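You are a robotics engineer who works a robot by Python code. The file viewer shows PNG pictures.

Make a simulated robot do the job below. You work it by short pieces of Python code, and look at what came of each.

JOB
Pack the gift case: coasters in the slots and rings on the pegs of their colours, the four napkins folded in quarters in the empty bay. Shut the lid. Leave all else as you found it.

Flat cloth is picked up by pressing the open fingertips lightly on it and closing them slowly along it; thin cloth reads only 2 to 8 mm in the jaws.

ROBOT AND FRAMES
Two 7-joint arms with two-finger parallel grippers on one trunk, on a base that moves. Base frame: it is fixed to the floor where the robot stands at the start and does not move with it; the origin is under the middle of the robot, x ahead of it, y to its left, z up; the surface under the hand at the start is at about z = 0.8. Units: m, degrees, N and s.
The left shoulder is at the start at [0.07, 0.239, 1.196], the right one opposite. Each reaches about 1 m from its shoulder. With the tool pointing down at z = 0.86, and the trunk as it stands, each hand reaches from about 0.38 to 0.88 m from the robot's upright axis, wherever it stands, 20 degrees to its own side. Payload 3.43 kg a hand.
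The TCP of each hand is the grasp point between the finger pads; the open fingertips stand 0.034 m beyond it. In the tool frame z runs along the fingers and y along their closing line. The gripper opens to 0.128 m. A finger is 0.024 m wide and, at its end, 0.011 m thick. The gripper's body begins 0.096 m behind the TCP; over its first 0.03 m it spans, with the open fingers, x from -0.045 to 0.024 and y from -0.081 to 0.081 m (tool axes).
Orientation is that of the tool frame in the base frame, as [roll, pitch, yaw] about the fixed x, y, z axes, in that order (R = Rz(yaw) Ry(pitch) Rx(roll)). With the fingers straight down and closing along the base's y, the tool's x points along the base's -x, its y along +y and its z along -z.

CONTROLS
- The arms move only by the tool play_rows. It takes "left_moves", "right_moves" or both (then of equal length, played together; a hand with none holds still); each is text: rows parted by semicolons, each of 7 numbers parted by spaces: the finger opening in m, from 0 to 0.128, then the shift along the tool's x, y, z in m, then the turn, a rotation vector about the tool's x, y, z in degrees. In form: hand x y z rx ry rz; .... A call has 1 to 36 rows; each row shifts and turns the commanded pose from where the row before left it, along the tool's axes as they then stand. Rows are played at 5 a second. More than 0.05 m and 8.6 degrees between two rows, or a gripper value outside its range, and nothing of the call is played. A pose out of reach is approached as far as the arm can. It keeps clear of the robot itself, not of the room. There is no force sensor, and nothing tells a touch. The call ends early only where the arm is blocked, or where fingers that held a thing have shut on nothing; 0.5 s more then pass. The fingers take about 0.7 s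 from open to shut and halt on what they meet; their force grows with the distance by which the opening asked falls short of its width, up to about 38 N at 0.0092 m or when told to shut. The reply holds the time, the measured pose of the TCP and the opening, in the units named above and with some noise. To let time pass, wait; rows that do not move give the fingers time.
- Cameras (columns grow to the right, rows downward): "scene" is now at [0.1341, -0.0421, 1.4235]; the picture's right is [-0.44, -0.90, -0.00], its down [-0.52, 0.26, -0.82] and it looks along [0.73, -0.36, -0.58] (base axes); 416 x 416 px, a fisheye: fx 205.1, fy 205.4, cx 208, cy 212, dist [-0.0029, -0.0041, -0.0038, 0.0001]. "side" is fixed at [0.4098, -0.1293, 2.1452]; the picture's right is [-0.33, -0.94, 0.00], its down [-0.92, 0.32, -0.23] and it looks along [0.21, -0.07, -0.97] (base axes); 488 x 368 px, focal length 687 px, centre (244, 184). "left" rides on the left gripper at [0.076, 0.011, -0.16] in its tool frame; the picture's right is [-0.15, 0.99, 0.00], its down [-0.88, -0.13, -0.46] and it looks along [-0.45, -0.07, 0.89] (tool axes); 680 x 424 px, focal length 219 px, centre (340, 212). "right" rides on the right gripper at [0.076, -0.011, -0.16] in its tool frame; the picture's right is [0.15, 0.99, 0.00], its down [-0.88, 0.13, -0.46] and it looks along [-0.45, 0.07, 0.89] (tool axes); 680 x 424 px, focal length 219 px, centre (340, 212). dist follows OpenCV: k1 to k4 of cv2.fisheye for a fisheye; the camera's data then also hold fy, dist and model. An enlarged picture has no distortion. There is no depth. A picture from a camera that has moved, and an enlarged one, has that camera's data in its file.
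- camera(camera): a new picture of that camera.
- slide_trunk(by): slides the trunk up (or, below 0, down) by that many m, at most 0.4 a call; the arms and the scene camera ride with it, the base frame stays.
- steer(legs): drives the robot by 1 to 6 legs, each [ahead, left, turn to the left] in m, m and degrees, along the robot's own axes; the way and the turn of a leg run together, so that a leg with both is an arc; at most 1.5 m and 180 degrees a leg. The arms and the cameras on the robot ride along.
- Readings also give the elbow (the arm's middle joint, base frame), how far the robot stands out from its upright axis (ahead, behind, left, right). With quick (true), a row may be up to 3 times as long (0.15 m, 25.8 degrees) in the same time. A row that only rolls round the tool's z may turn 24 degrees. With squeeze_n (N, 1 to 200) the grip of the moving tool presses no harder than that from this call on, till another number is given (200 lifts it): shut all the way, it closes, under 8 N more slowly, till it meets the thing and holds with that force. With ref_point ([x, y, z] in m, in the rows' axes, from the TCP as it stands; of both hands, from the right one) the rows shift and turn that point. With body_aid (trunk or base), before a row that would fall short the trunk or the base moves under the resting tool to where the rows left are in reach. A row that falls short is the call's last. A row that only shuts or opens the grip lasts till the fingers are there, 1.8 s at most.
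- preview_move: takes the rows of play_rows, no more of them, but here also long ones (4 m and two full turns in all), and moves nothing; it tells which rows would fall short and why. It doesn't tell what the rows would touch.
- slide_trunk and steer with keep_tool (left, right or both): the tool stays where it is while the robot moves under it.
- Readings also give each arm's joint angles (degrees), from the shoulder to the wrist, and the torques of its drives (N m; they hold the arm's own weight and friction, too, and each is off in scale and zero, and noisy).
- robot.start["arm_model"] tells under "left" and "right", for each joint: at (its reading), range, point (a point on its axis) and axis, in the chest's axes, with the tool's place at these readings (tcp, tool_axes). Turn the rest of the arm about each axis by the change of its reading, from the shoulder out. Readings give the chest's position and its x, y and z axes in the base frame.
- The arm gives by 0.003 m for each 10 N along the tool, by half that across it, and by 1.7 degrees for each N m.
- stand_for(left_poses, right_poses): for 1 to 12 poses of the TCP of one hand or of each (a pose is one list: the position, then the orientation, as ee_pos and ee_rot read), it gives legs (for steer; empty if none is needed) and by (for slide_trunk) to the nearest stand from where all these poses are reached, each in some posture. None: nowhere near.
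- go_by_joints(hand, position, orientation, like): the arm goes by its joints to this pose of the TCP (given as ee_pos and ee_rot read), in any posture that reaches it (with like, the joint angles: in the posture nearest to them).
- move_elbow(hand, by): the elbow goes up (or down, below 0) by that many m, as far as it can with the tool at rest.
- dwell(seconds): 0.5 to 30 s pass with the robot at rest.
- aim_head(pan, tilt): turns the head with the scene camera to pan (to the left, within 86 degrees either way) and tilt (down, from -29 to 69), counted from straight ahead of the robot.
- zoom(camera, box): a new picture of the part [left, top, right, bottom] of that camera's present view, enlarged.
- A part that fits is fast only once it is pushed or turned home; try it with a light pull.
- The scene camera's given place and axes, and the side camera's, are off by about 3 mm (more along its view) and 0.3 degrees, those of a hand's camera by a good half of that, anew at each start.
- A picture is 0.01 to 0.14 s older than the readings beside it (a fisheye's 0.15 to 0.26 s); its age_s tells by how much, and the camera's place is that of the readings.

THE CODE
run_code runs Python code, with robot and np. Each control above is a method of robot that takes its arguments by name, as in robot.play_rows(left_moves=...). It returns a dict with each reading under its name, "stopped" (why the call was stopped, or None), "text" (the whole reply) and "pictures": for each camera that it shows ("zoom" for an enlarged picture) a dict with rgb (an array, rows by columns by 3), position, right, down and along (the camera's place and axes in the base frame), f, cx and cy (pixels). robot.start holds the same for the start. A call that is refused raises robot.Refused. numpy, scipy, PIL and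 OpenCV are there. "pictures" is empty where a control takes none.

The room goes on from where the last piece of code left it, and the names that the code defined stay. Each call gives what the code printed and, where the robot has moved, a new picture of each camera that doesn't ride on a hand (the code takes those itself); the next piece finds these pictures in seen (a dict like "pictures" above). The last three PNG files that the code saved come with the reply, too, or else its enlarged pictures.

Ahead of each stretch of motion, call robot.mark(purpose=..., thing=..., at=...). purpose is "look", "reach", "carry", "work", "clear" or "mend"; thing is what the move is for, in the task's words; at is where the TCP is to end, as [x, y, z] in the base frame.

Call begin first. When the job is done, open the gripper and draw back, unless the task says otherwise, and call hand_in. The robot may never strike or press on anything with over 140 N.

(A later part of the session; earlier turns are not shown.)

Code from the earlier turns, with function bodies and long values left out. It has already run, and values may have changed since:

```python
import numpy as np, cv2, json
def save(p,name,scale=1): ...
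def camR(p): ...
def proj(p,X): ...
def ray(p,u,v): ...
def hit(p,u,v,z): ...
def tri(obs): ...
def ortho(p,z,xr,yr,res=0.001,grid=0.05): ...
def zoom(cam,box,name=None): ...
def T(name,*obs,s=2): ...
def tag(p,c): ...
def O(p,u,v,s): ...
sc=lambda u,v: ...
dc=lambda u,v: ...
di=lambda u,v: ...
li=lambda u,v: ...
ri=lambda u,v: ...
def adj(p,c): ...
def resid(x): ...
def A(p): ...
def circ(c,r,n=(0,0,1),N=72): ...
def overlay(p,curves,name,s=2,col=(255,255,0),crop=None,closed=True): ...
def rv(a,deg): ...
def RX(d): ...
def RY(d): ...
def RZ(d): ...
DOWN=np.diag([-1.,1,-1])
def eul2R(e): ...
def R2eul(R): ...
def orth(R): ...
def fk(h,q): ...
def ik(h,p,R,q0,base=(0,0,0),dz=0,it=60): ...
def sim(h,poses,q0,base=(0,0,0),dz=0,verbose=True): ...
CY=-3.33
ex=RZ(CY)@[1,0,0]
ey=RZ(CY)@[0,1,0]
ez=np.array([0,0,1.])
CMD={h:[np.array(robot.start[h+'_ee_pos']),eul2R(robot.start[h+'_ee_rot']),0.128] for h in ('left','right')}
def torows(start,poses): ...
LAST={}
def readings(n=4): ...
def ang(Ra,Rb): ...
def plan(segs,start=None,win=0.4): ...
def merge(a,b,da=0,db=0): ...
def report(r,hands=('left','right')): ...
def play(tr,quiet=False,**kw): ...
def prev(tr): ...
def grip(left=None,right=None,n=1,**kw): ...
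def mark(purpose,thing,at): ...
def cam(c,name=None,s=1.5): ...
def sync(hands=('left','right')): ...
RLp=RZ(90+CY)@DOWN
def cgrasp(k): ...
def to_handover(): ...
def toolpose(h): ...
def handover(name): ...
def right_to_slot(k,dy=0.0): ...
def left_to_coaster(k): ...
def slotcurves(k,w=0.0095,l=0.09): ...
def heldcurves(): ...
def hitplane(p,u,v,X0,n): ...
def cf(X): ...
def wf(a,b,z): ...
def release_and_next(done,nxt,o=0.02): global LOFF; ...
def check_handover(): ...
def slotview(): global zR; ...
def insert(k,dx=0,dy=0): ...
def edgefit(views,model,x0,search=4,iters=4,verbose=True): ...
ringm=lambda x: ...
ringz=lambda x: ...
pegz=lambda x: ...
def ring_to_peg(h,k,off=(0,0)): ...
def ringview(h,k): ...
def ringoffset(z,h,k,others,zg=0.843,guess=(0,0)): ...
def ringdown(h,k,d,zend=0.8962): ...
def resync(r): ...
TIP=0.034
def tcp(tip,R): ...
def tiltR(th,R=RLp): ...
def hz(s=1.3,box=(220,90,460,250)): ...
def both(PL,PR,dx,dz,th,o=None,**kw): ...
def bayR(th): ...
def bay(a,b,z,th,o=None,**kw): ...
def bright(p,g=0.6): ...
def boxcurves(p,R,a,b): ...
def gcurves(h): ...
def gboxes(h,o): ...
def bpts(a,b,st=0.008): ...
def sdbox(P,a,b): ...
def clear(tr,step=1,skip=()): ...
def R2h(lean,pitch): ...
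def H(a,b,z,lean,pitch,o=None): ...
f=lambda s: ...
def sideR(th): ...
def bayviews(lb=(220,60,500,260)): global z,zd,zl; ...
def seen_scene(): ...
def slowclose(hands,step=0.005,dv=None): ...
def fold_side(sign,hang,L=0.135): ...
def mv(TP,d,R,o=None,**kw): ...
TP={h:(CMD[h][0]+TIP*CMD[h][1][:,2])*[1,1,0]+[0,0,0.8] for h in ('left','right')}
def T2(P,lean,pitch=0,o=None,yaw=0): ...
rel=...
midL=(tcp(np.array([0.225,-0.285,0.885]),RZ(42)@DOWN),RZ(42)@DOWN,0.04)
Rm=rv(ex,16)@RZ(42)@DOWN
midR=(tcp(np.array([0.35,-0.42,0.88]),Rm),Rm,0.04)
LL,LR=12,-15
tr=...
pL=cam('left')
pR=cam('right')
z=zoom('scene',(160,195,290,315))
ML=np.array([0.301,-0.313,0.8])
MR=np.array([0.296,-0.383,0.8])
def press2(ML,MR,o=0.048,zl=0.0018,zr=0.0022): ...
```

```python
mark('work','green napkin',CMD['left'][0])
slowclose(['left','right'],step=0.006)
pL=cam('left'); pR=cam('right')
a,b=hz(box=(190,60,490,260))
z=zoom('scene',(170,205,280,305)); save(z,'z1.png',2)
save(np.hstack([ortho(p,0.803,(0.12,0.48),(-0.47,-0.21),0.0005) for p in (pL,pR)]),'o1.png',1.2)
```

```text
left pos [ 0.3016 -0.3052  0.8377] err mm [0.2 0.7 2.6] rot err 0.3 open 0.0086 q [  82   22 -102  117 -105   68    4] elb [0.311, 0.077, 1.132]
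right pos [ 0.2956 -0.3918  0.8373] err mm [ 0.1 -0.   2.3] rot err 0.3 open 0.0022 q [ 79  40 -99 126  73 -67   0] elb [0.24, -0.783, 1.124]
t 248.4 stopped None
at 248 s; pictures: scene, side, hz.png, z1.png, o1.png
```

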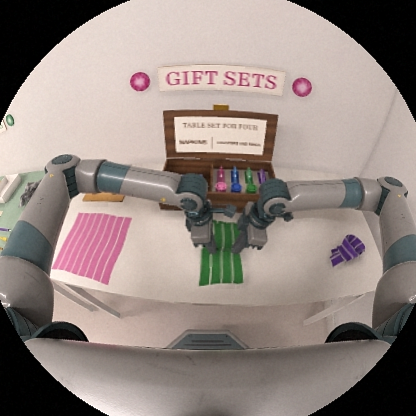

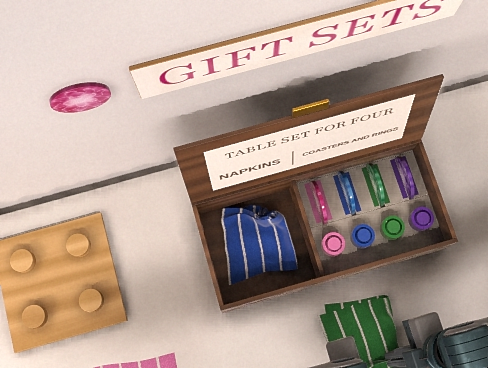

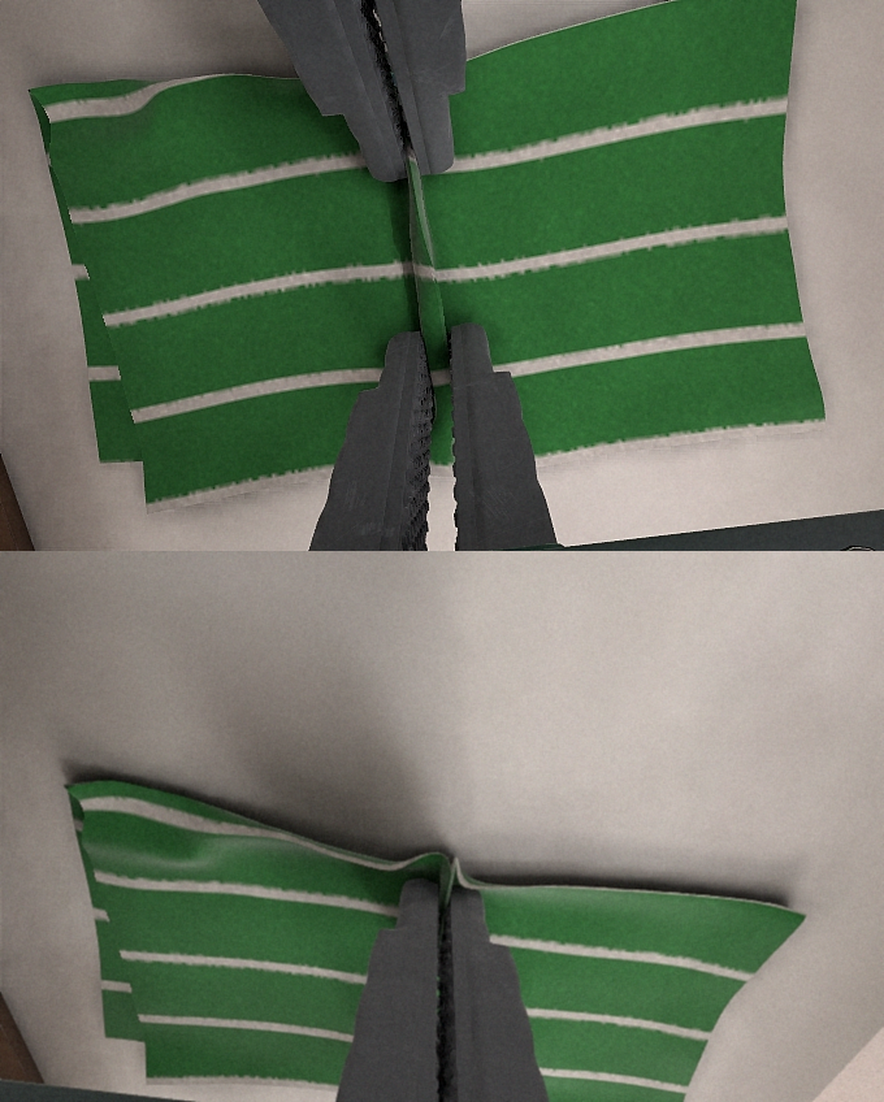

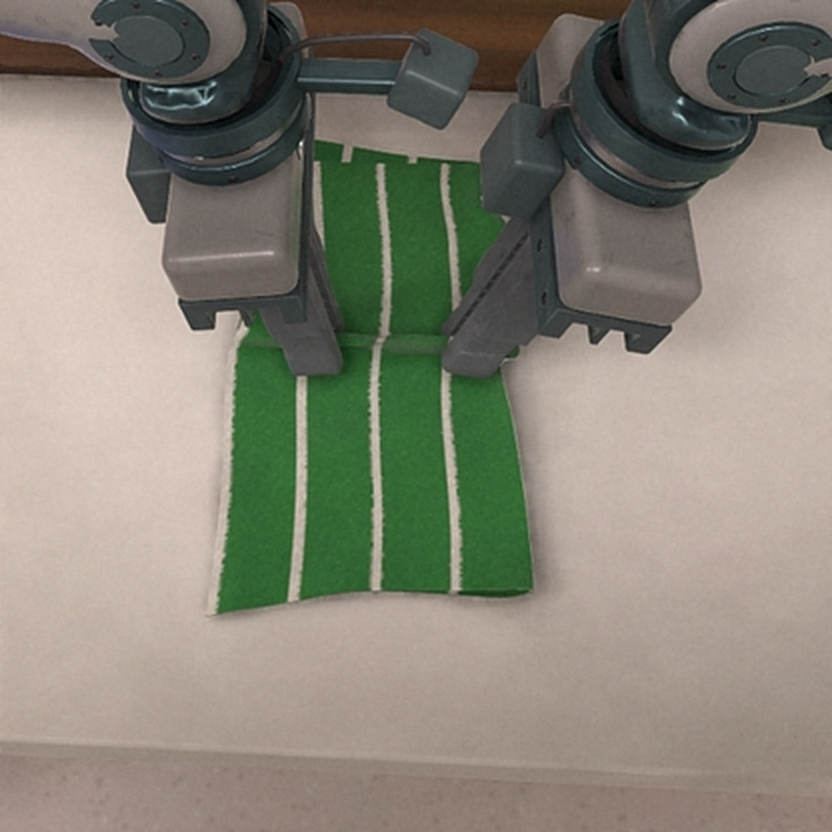

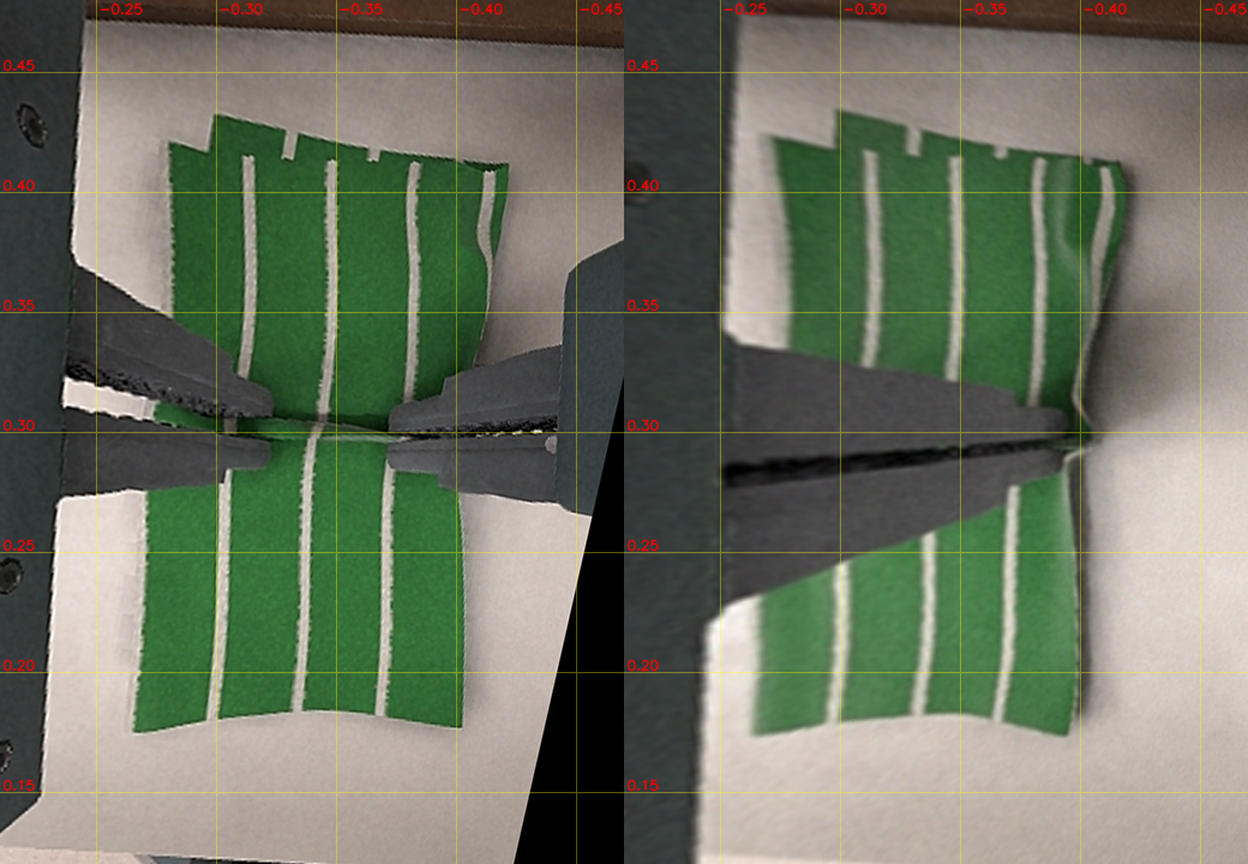

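```python
def pair(c,pitch,s=0.071,o=None,leans=None,**kw):
    l,r_=leans or (LL,LR)
    return dict(left=T2(np.asarray(c)+s/2*ey,l,pitch,o),right=T2(np.asarray(c)-s/2*ey,r_,pitch,o),**kw)
cM=(ML+MR)/2
mark('carry','green napkin',wf(0.065,0.385,0.865))
tr=plan([pair(cM+[0,0,0.03],0,v=0.05),pair(cM+[0.0,0.01,0.15],0,v=0.12)]); prev(tr); clear(tr,skip=('table',))
play(tr)
a,b=hz(box=(230,60,450,240))
z=zoom('scene',(180,205,270,295)); save(z,'z1.png',2)
```

```text
10 rows; every row is in reach
clearance mm: [('hands', 18, 'cam/block', 0)]
left pos [ 0.3018 -0.2951  0.9823] err mm [ 0.8  0.4 -1. ] rot err 0.1 open 0.0086 q [ 94  24 -92 121 -88  76   4] elb [0.31, 0.093, 1.227]
right pos [ 0.296  -0.3819  0.9815] err mm [ 0.1  0.3 -1.3] rot err 0.2 open 0.0022 q [ 93  40 -92 129  91 -74   2] elb [0.25, -0.779, 1.217]
t 250.9 stopped None
at 252 s; pictures: scene, side, hz.png, z1.png
```

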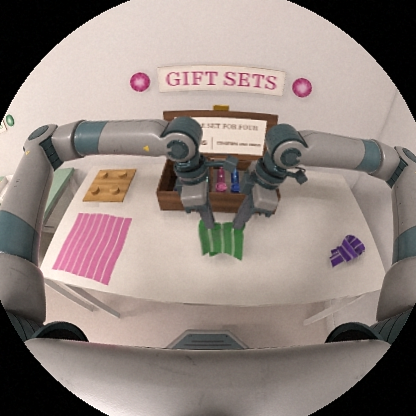

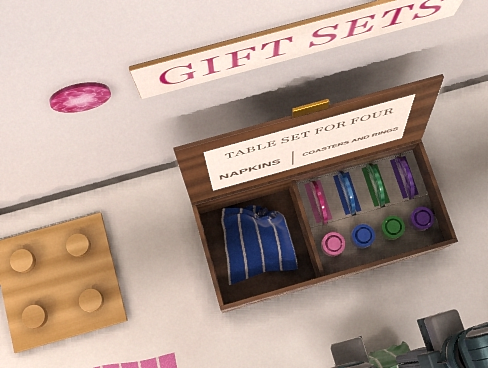

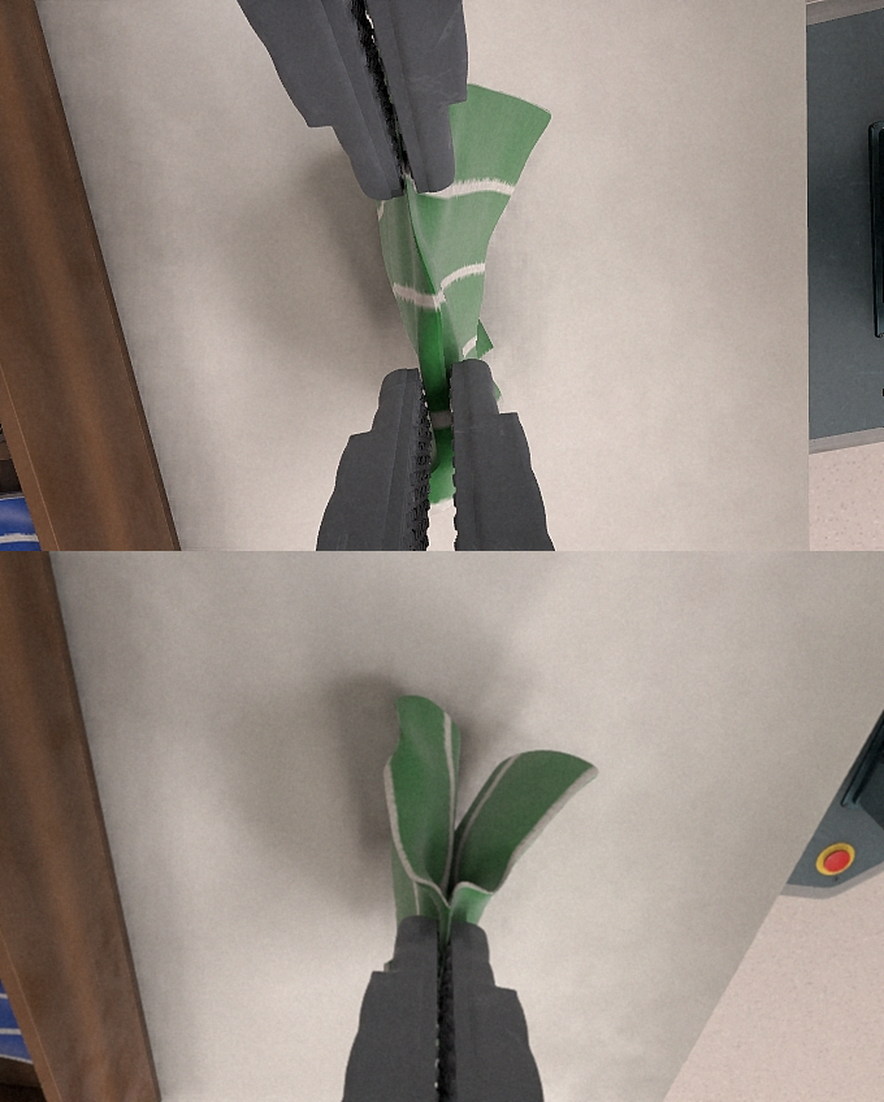

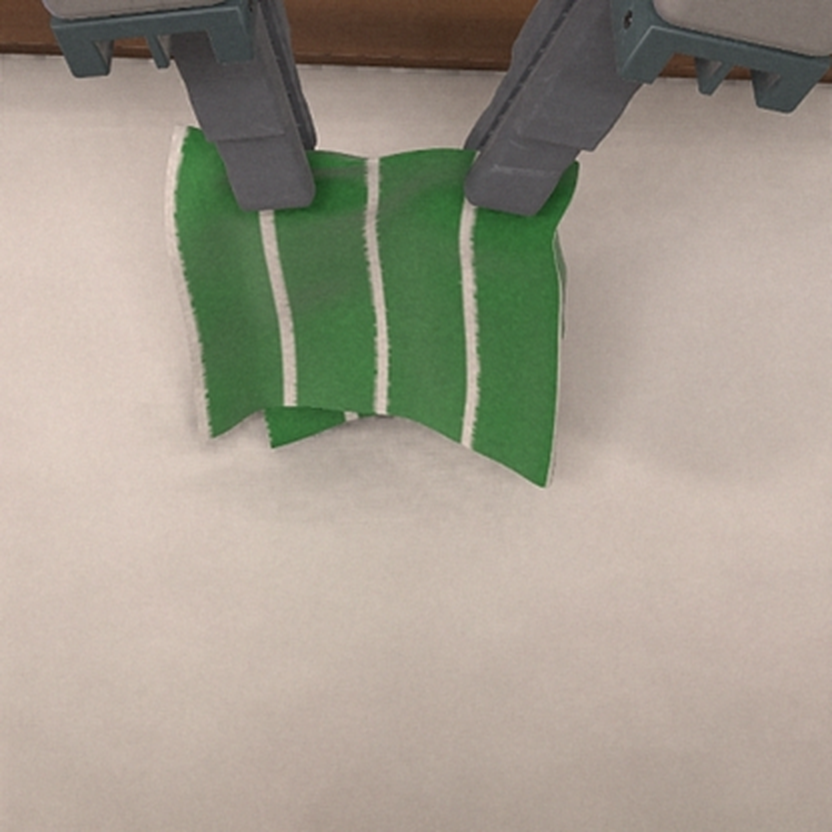

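```python
BY=0.343
tr=plan([pair(wf(-0.10,0.27,1.065),8,v=0.18),pair(wf(0.15,BY,1.06),22,v=0.16),pair(wf(0.165,BY,1.0),25,v=0.08),pair(wf(0.182,BY,0.968),25,v=0.06)]); prev(tr); clear(tr)
play(tr)
a,b=hz(box=(220,70,460,250))
c=proj(seen_scene(),wf(0.12,0.35,0.9)); z=zoom('scene',(c[0]-42,c[1]-48,c[0]+42,c[1]+36)); save(bright(z,0.8),'z1.png',2)
```

```text
21 rows; every row is in reach
clearance mm: [('hands', 19, 'cam/block', 8), (('right', 'lid'), 27, 'tip', 20), (('left', 'lid'), 27, 'tip', 20)]
left pos [ 0.6472 -0.1824  0.9979] err mm [ 0.4  1.3 -0.2] rot err 0.1 open 0.0077 q [ 91  26 -90  76 -99  65 -44] elb [0.305, 0.109, 1.206]
right pos [ 0.6421 -0.2697  0.9969] err mm [ 0.2  0.8 -0.9] rot err 0.2 open 0.0022 q [ 92  12 -92  70  78 -64 -29] elb [0.326, -0.591, 1.21]
t 256.3 stopped None
at 256 s; pictures: scene, side, hz.png, z1.png
```

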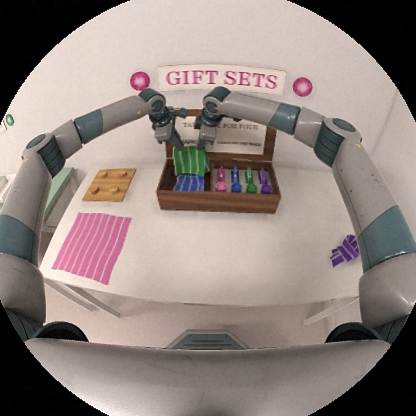

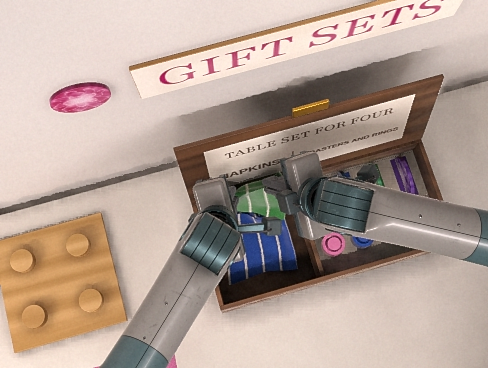

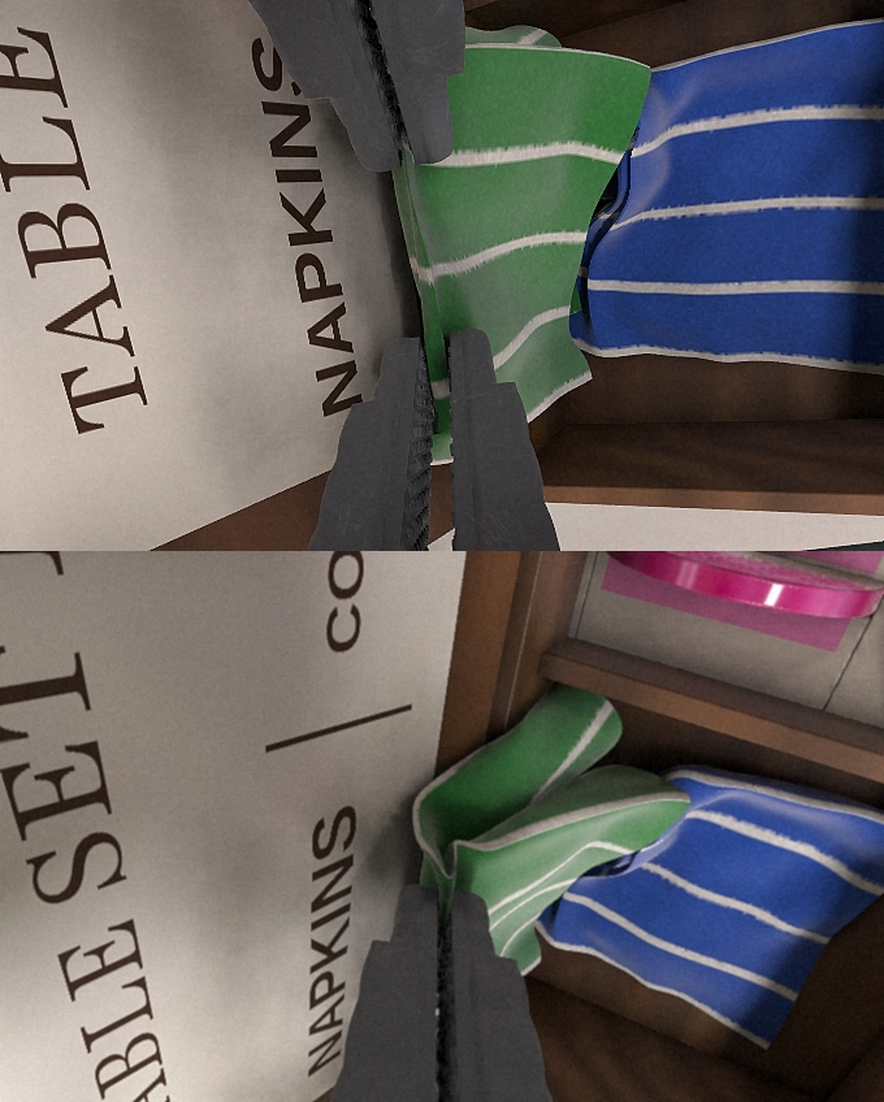

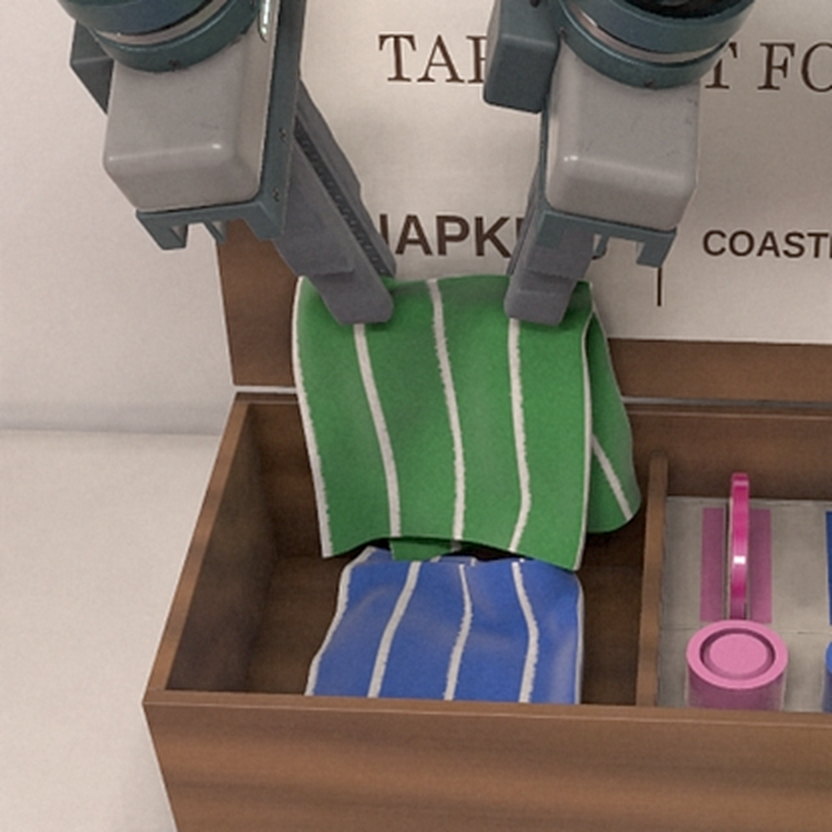

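```python
for nm,obs in (('near R',[(z,578/2,570/2),(a,651/1.3,68/1.3),(b,690/1.3,249/1.3)]),('near L',[(z,325/2,556/2),(a,592/1.3,378/1.3),(b,527/1.3,423/1.3)]),('near mid',[(z,458/2,540/2),(a,587/1.3,238/1.3)]),('far R stripe',[(z,630/2,522/2),(b,611/1.3,152/1.3)]),('blue ruffle',[(z,518/2,562/2),(a,632/1.3,152/1.3),(b,686/1.3,262/1.3)]),('blue ruffle2',[(z,463/2,566/2),(a,612/1.3,222/1.3),(b,645/1.3,310/1.3)]),('blue 3',[(z,413/2,562/2),(a,589/1.3,285/1.3),(b,566/1.3,342/1.3)])):
    X,res=tri(obs); print(nm,np.round(cf(X),3),res)
```

```text
near R [0.132 0.291 0.859] [0.0005 0.0013 0.0009]
near L [0.174 0.418 0.832] [0.0048 0.0032 0.0068]
near mid [0.167 0.349 0.845] [0.0009 0.0009]
far R stripe [0.173 0.269 0.853] [0.0008 0.0008]
blue ruffle [0.139 0.313 0.849] [0.008  0.0067 0.0141]
blue ruffle2 [0.149 0.341 0.84 ] [0.006  0.008  0.0125]
blue 3 [0.172 0.372 0.825] [0.002  0.0018 0.0009]
at 256 s; pictures: none, as the robot has not moved
```

```python
tr=plan([pair(wf(0.16,BY+0.003,0.992),20,v=0.08),pair(wf(0.075,BY+0.005,0.988),7,v=0.1),pair(wf(0.03,BY+0.005,0.962),2,v=0.07)]); prev(tr); clear(tr)
mark('carry','green napkin',wf(0.145,0.39,0.875))
play(tr)
a,b=hz(box=(220,70,460,250))
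c=proj(seen_scene(),wf(0.08,0.35,0.9)); z=zoom('scene',(c[0]-42,c[1]-48,c[0]+42,c[1]+36)); save(bright(z,0.8),'z1.png',2)
```

```text
12 rows; every row is in reach
clearance mm: [('hands', 19, 'cam/block', 4), (('right', 'lid'), 30, 'tip', 0), (('left', 'lid'), 30, 'tip', 0)]
left pos [ 0.5084 -0.1705  0.9947] err mm [ 0.2  0.2 -0.5] rot err 0.3 open 0.0077 q [ 93  32 -90  89 -83  81 -36] elb [0.288, 0.145, 1.217]
right pos [ 0.5029 -0.2572  0.9939] err mm [-0.3  0.2 -0.9] rot err 0.3 open 0.0022 q [ 92  16 -89  83  95 -77 -20] elb [0.322, -0.614, 1.215]
t 260.1 stopped None
at 260 s; pictures: scene, side, hz.png, z1.png
```

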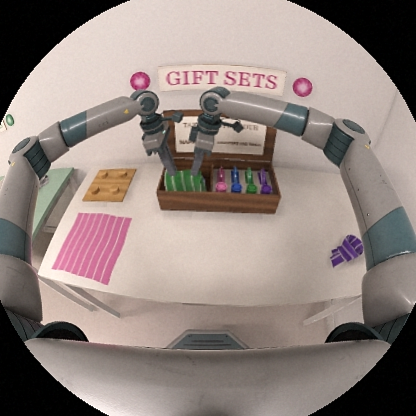

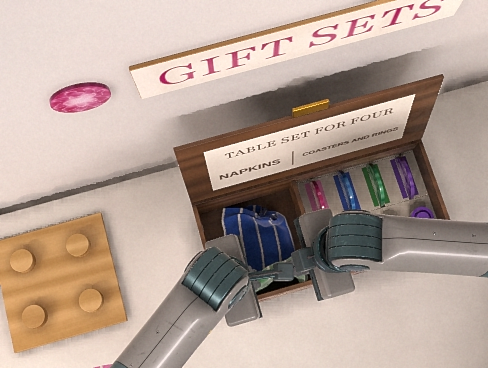

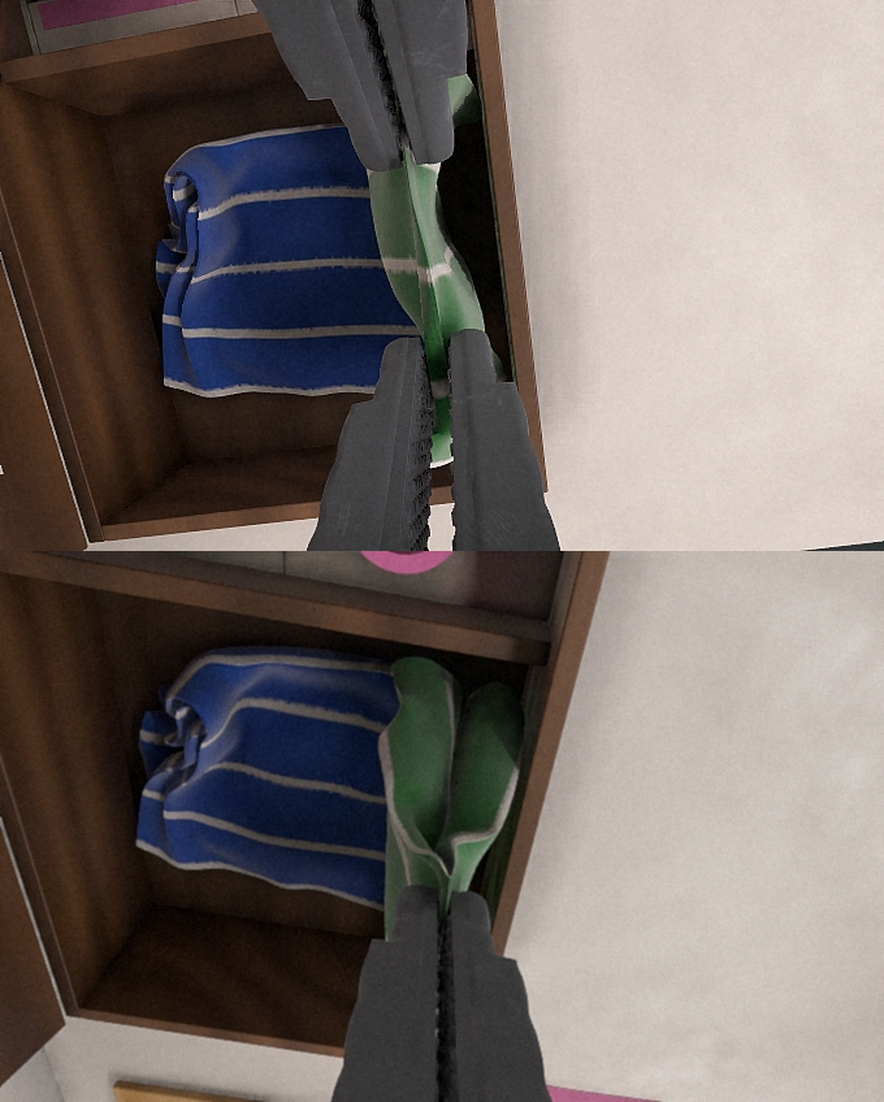

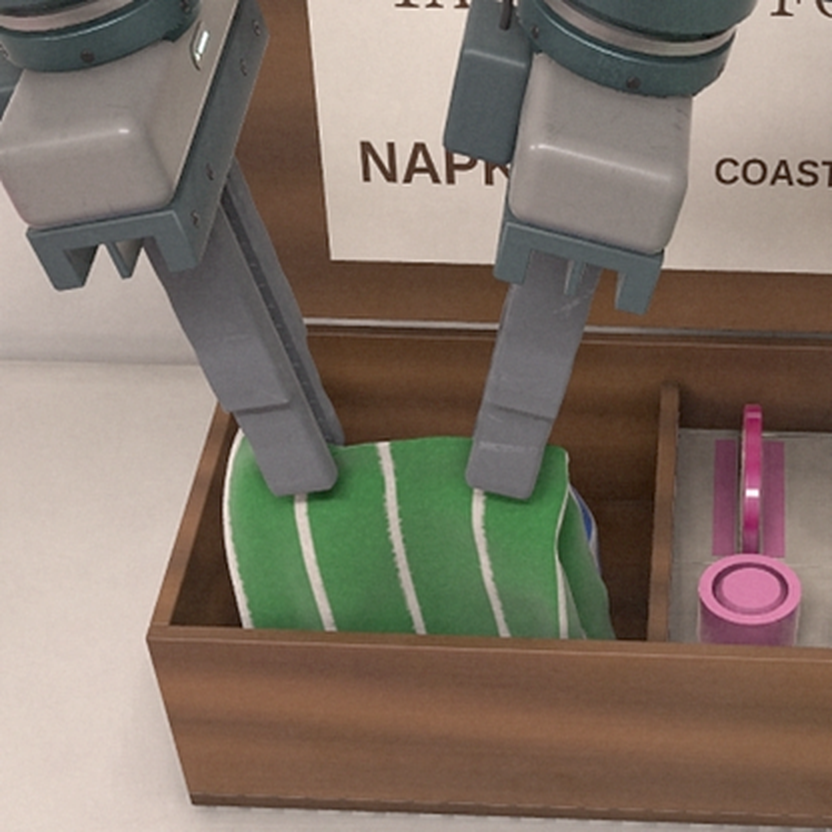

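```python
tr=plan([pair(wf(0.03,BY+0.005,0.94),3,v=0.06),pair(wf(0.066,BY+0.005,0.923),4,v=0.07),pair(wf(0.106,BY+0.005,0.883),2,v=0.07),pair(wf(0.146,BY+0.005,0.842),1,v=0.07)]); prev(tr); clear(tr)
play(tr)
a,b=hz(box=(240,70,520,260))
c=proj(seen_scene(),wf(0.1,0.35,0.87)); z=zoom('scene',(c[0]-42,c[1]-48,c[0]+42,c[1]+36)); save(bright(z,0.8),'z1.png',2)
zd=tag(zoom('side',(185,175,335,320)),'side'); save(bright(zd,0.7),'z2.png',2)
```

```text
15 rows; every row is in reach
clearance mm: [(('right', 'lid'), 10, 'body', 14), (('left', 'lid'), 10, 'body', 14), ('hands', 19, 'cam/block', 7), (('right', 'floor'), 30, 'tip', 14), (('left', 'floor'), 30, 'tip', 14), (('right', 'divider'), 30, 'finger', 14), (('left', 'leftwall'), 32, 'finger', 14)]
left pos [ 0.6257 -0.1771  0.8746] err mm [ 1.1  0.3 -0.7] rot err 0.4 open 0.0077 q [ 83  16 -90  50 -84  77 -60] elb [0.324, 0.036, 1.146]
right pos [ 0.6198 -0.2642  0.874 ] err mm [ 0.3 -0.1 -0.8] rot err 0.2 open 0.0022 q [ 82   2 -88  42  94 -74 -49] elb [0.327, -0.514, 1.138]
t 264.4 stopped None
at 264 s; pictures: scene, side, hz.png, z1.png, z2.png
```

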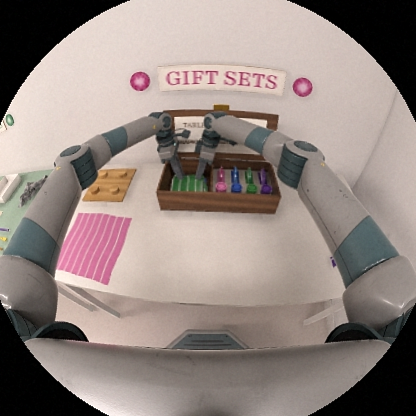

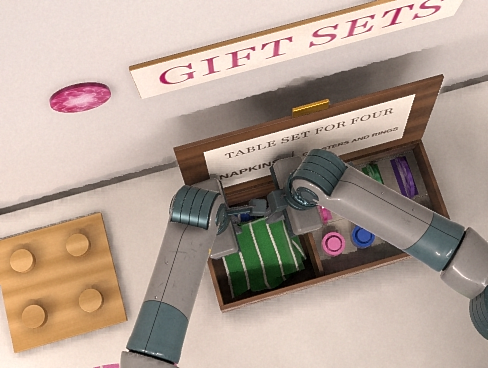

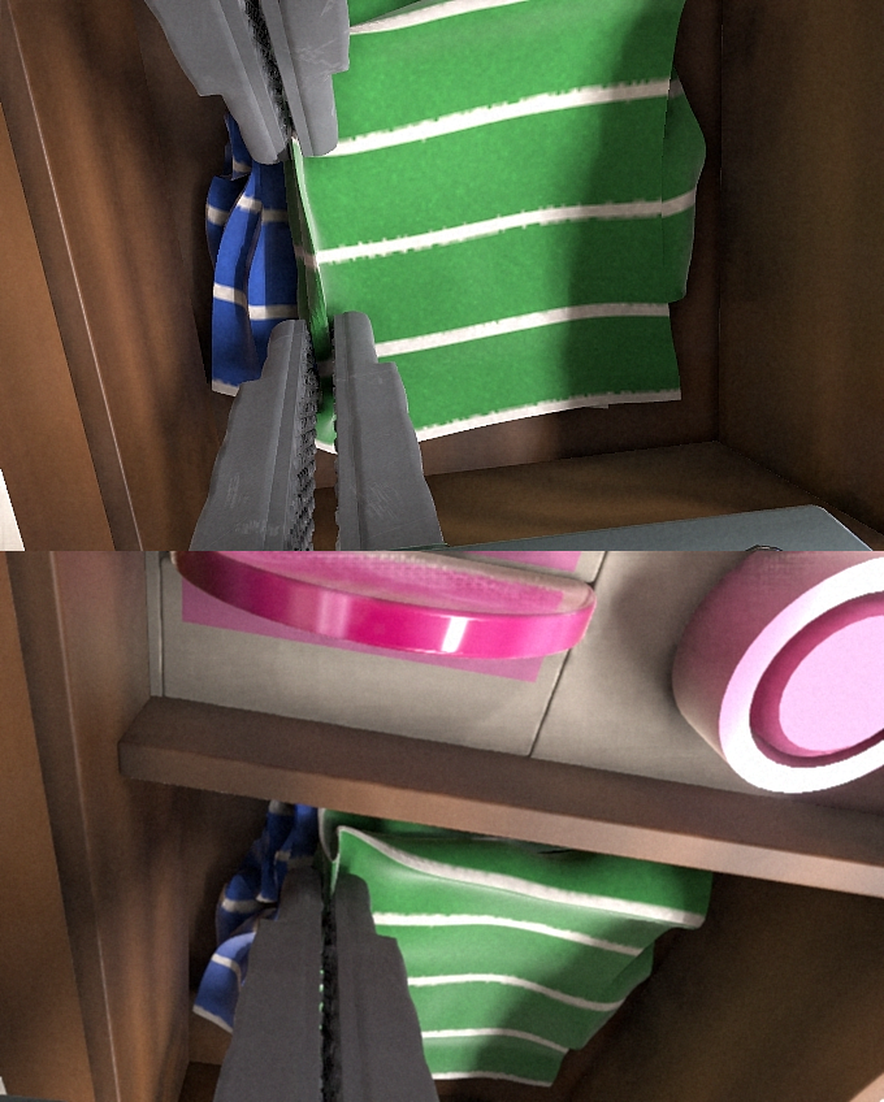

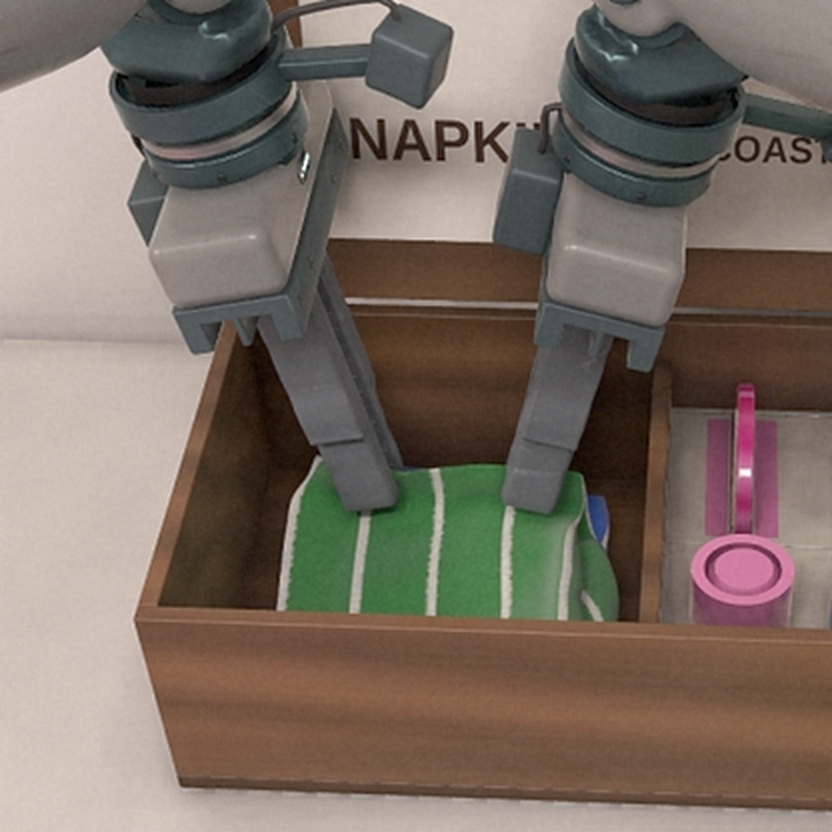

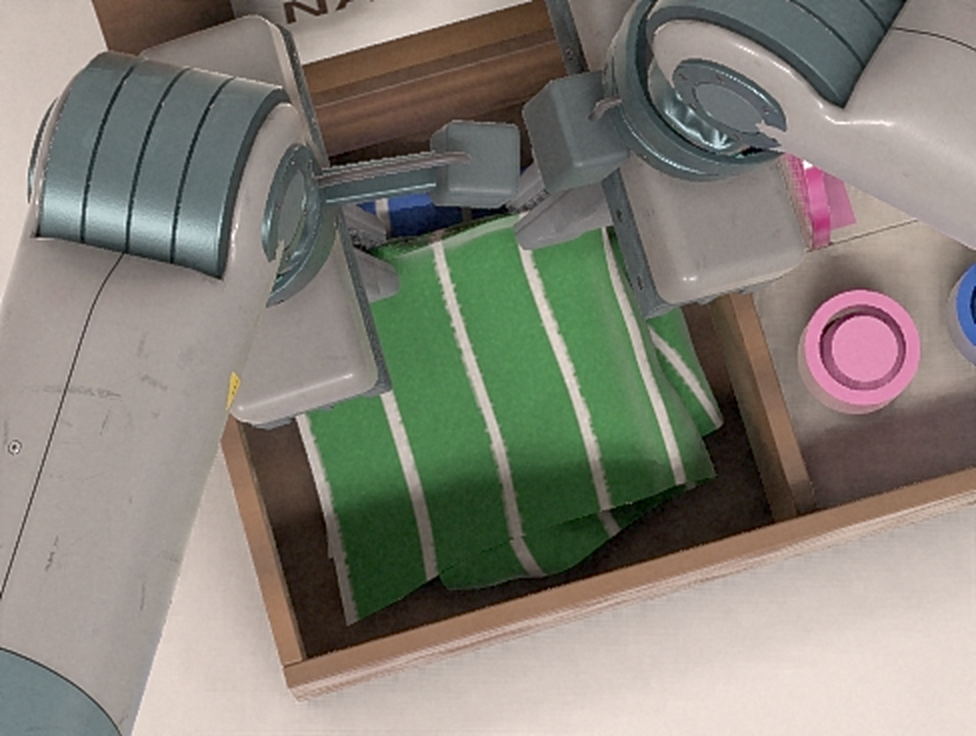

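```python
PKL=np.array([0.327,0.252,0.8]); PKR=np.array([0.308,0.052,0.8]); db=np.array([0.015,0.12,0])
def bay_release(x,y,z):
    return [pair(wf(x+0.002,y,z),2,o=0.022,T=0.7),pair(wf(x+0.02,y,z+0.004),11,o=0.022,v=0.04),pair(wf(x+0.018,y,z+0.035),12,o=0.024,v=0.08),pair(wf(x-0.02,y,0.93),10,o=0.03,v=0.15)]
segs=bay_release(0.146,BY+0.005,0.842)+[dict(left=(PKL-db+[0,0,0.15],RLp,0.042),right=(PKR-db+[0,0,0.15],RLp,0.042))]
tr=plan(segs); prev(tr); clear(tr)
mark('clear','green napkin',tr['left'][-1][0])
play(tr)
mark('reach','pink napkin',PKL+[0,0,TIP])
r=robot.steer(legs=[[0.015,0.12,0]]); resync(r)
pL=cam('left'); pR=cam('right')
zd=tag(zoom('side',(185,175,335,320)),'side'); save(bright(zd,0.7),'z2.png',2)
save(np.hstack([ortho(p,0.801,(0.13,0.5),(-0.03,0.35),0.0006) for p in (pL,pR)]),'o1.png',1.1)
```

```text
21 rows; every row is in reach
clearance mm: [(('right', 'lid'), 10, 'body', 0), (('left', 'lid'), 10, 'body', 0), (('right', 'back'), 11, 'tip', 6), (('left', 'back'), 11, 'tip', 6), ('hands', 19, 'cam/block', 5), (('right', 'front'), 22, 'tip', 13), (('left', 'leftwall'), 23, 'tip', 11), (('left', 'front'), 28, 'tip', 12), (('right', 'floor'), 29, 'tip', 4), (('left', 'floor'), 30, 'tip', 4), (('right', 'divider'), 30, 'finger', 4)]
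left pos [0.3122 0.1319 0.9486] err mm [ 0.2 -0.1 -1.4] rot err 0.1 open 0.0429 q [ 95  74 -97 121 -90  87 -46] elb [0.056, 0.354, 1.204]
right pos [ 0.2932 -0.0672  0.9483] err mm [ 0.2  0.8 -1.7] rot err 0.3 open 0.0426 q [ 94 -13 -96  88  94 -84  13] elb [0.313, -0.405, 1.222]
t 269.9 stopped None
base [-0.1538, -0.1653, -0.6] chest [-0.1463, -0.1663, 1.1951] [0.55, 0.3, 0.72, 0.31]
left pos [0.3285 0.249  0.9489] err mm [0. 0. 0.] rot err 0.0 open 0.0429 q [ 95  74 -97 121 -90  87 -46] elb [0.073, 0.472, 1.204]
right pos [0.3096 0.0497 0.9483] err mm [0. 0. 0.] rot err 0.0 open 0.0426 q [ 94 -13 -96  88  94 -84  13] elb [0.328, -0.288, 1.222]
t 271.9 stopped None
at 272 s; pictures: scene, side, z2.png, o1.png
```

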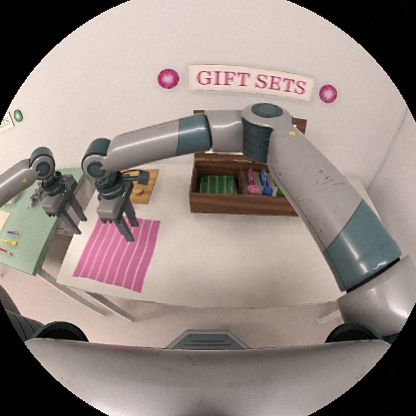

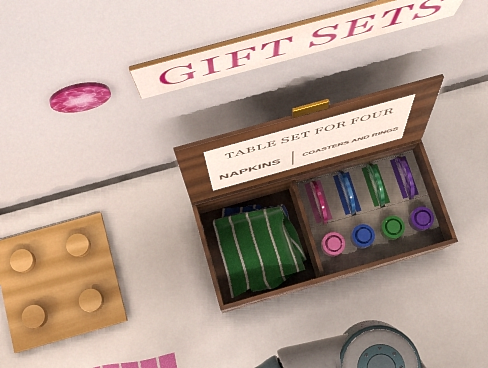

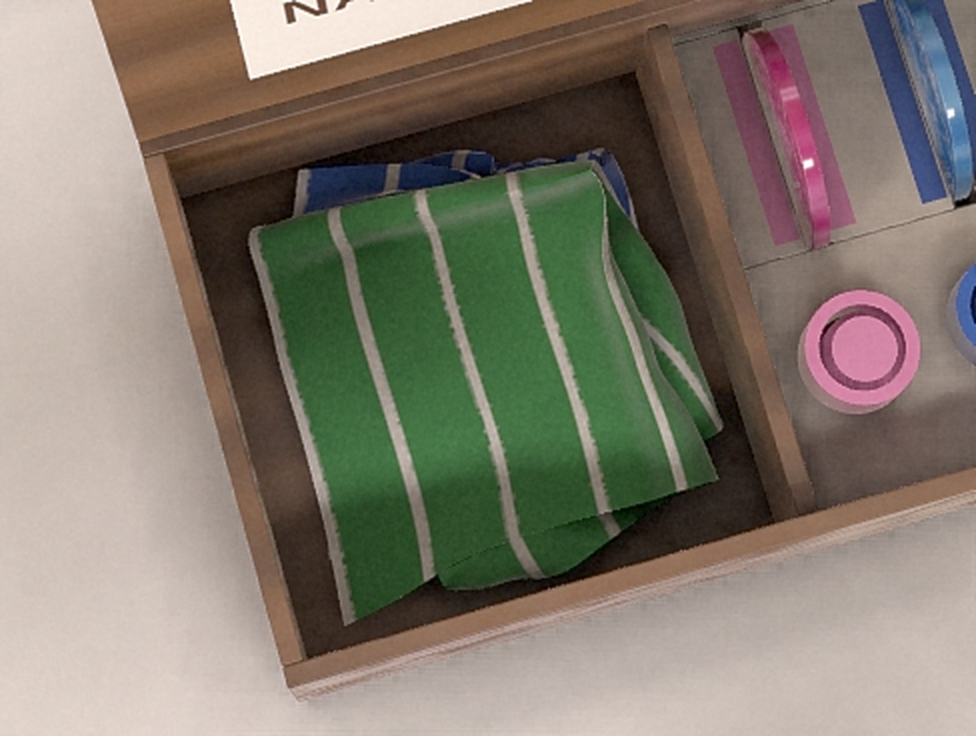

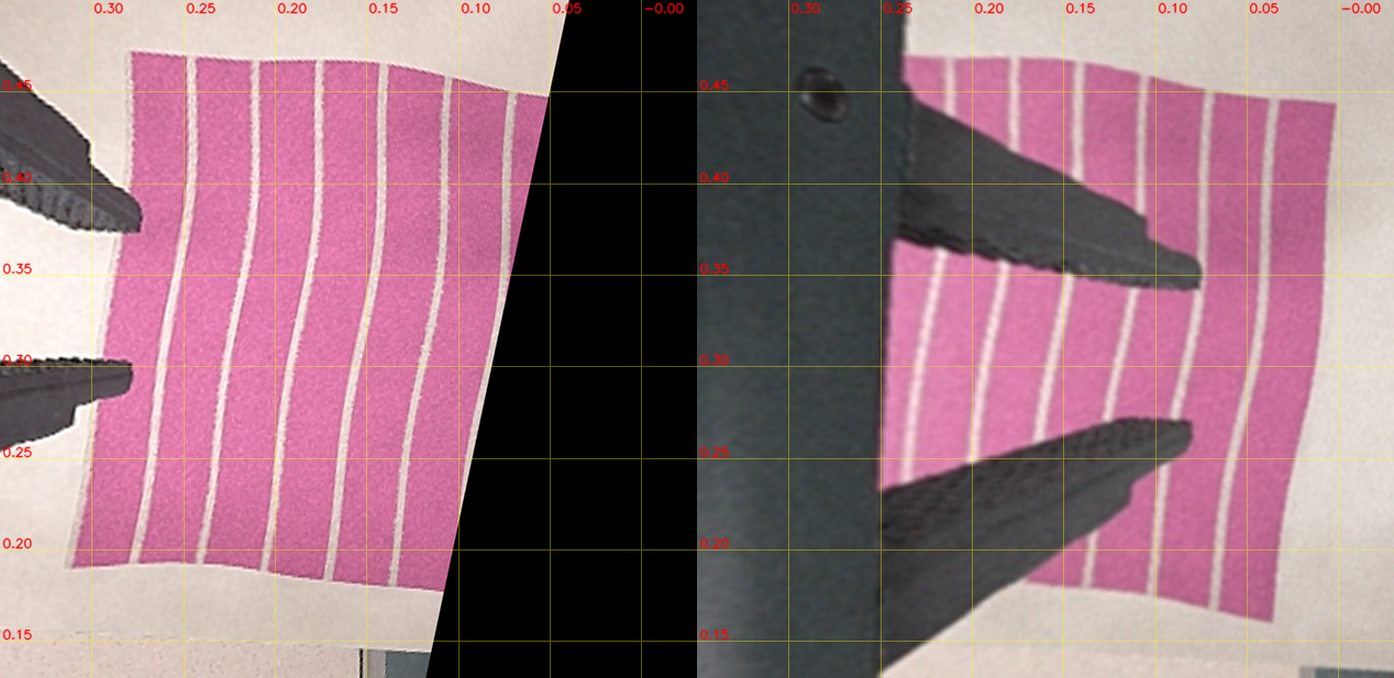

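```python
PKL=np.array([0.3255,0.2535,0.8]); PKR=np.array([0.303,0.0525,0.8]); Rp=RZ(90-6.4)@DOWN
tr=plan([dict(left=([*PKL[:2],0.85],Rp,0.042),right=([*PKR[:2],0.85],Rp,0.042),v=0.18),dict(left=([*PKL[:2],0.834],),right=([*PKR[:2],0.8338],),v=0.04)])
prev(tr); play(tr)
mark('work','pink napkin',CMD['left'][0])
slowclose(['left','right'],step=0.006)
a,b=hz(box=(190,60,490,260))
```

```text
7 rows; every row is in reach
left pos [0.3254 0.2538 0.8357] err mm [-0.1  0.3  1.7] rot err 0.2 open 0.04 q [  84   73 -104  118 -101   74  -49] elb [0.08, 0.468, 1.172]
right pos [0.3026 0.0521 0.8351] err mm [-0.4 -0.4  1.3] rot err 0.1 open 0.0416 q [  85  -14 -104   86   86  -76   16] elb [0.324, -0.278, 1.153]
t 274.6 stopped None
left pos [0.3255 0.2535 0.8357] err mm [0.  0.  1.7] rot err 0.4 open 0.0016 q [  84   73 -103  118 -101   74  -49] elb [0.081, 0.468, 1.171]
right pos [0.3027 0.0523 0.8356] err mm [-0.3 -0.2  1.8] rot err 0.2 open 0.0048 q [  85  -14 -104   85   86  -76   16] elb [0.324, -0.278, 1.153]
t 281.4 stopped None
at 281 s; pictures: scene, side, hz.png
```

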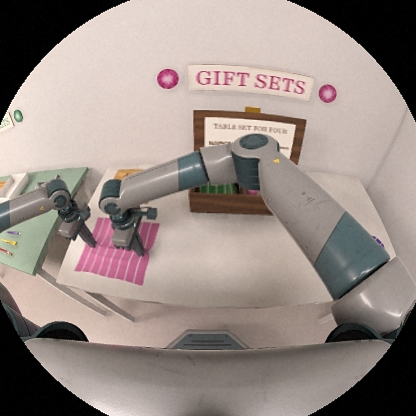

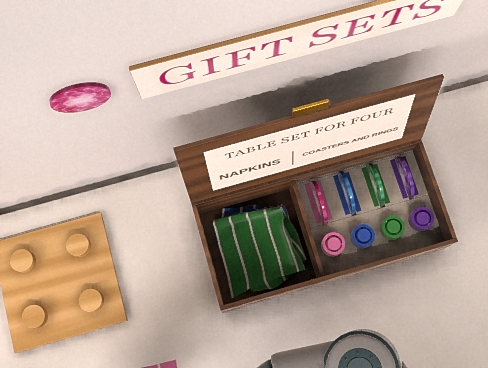

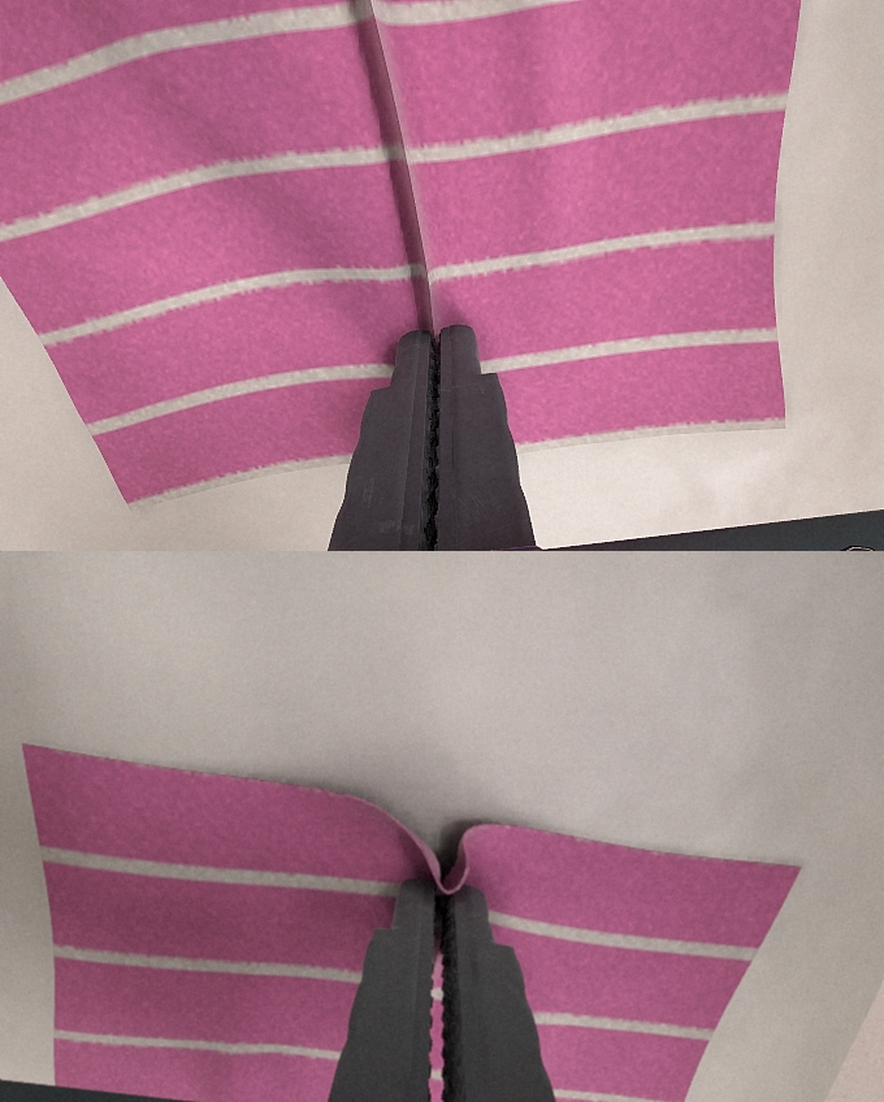

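```python
c0=(PKL+PKR)/2; half=np.linalg.norm(PKL-PKR)/2; c1=np.array([0.302,-0.035,0.8])
def orb(c,yaw,dz,half,th=0,o=None,**kw):
    # yaw: turn of the tool about z from DOWN; left hand lies along the tool's -x
    R=rv(RZ(yaw)@[1,0,0],-th)@RZ(yaw)@DOWN; u=RZ(yaw)@[1,0,0]
    return dict(left=(tcp(c+half*u+dz*ez,R),R,o),right=(tcp(c-half*u+dz*ez,R),R,o),**kw)
y0=90-6.4
segs=[orb(c0,y0,0.03,half,v=0.09),orb(c0+[0,-0.01,0],y0-2,0.125,half,v=0.14)]
for s in np.linspace(0,1,7)[1:]:
    segs.append(orb(c0+(c1-c0)*s+[0,-0.01*(1-s),0],y0-2+(CY-y0+2)*s,0.15,half,th=-5*s,v=0.18,w=36))
tr=plan(segs); prev(tr); clear(tr,skip=('table',))
mark('work','pink napkin',tr['left'][-1][0]+[0,-0.17,-0.14])
play(tr)
a,b=hz(box=(220,60,460,220))
z=zoom('scene',(120,195,230,305)); save(z,'z1.png',2)
```

```text
19 rows; every row is in reach
clearance mm: []
left pos [ 0.4029 -0.0431  0.9834] err mm [ 0.1  0.7 -0.5] rot err 0.2 open 0.0019 q [  96   31  -94  111  -87   92 -104] elb [0.305, 0.261, 1.236]
right pos [ 0.2008 -0.0318  0.9837] err mm [-0.1  0.3 -0.2] rot err 0.1 open 0.0019 q [100  -3 -94 119  94 -77 125] elb [0.337, -0.357, 1.271]
t 285.8 stopped None
at 287 s; pictures: scene, side, hz.png, z1.png
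```

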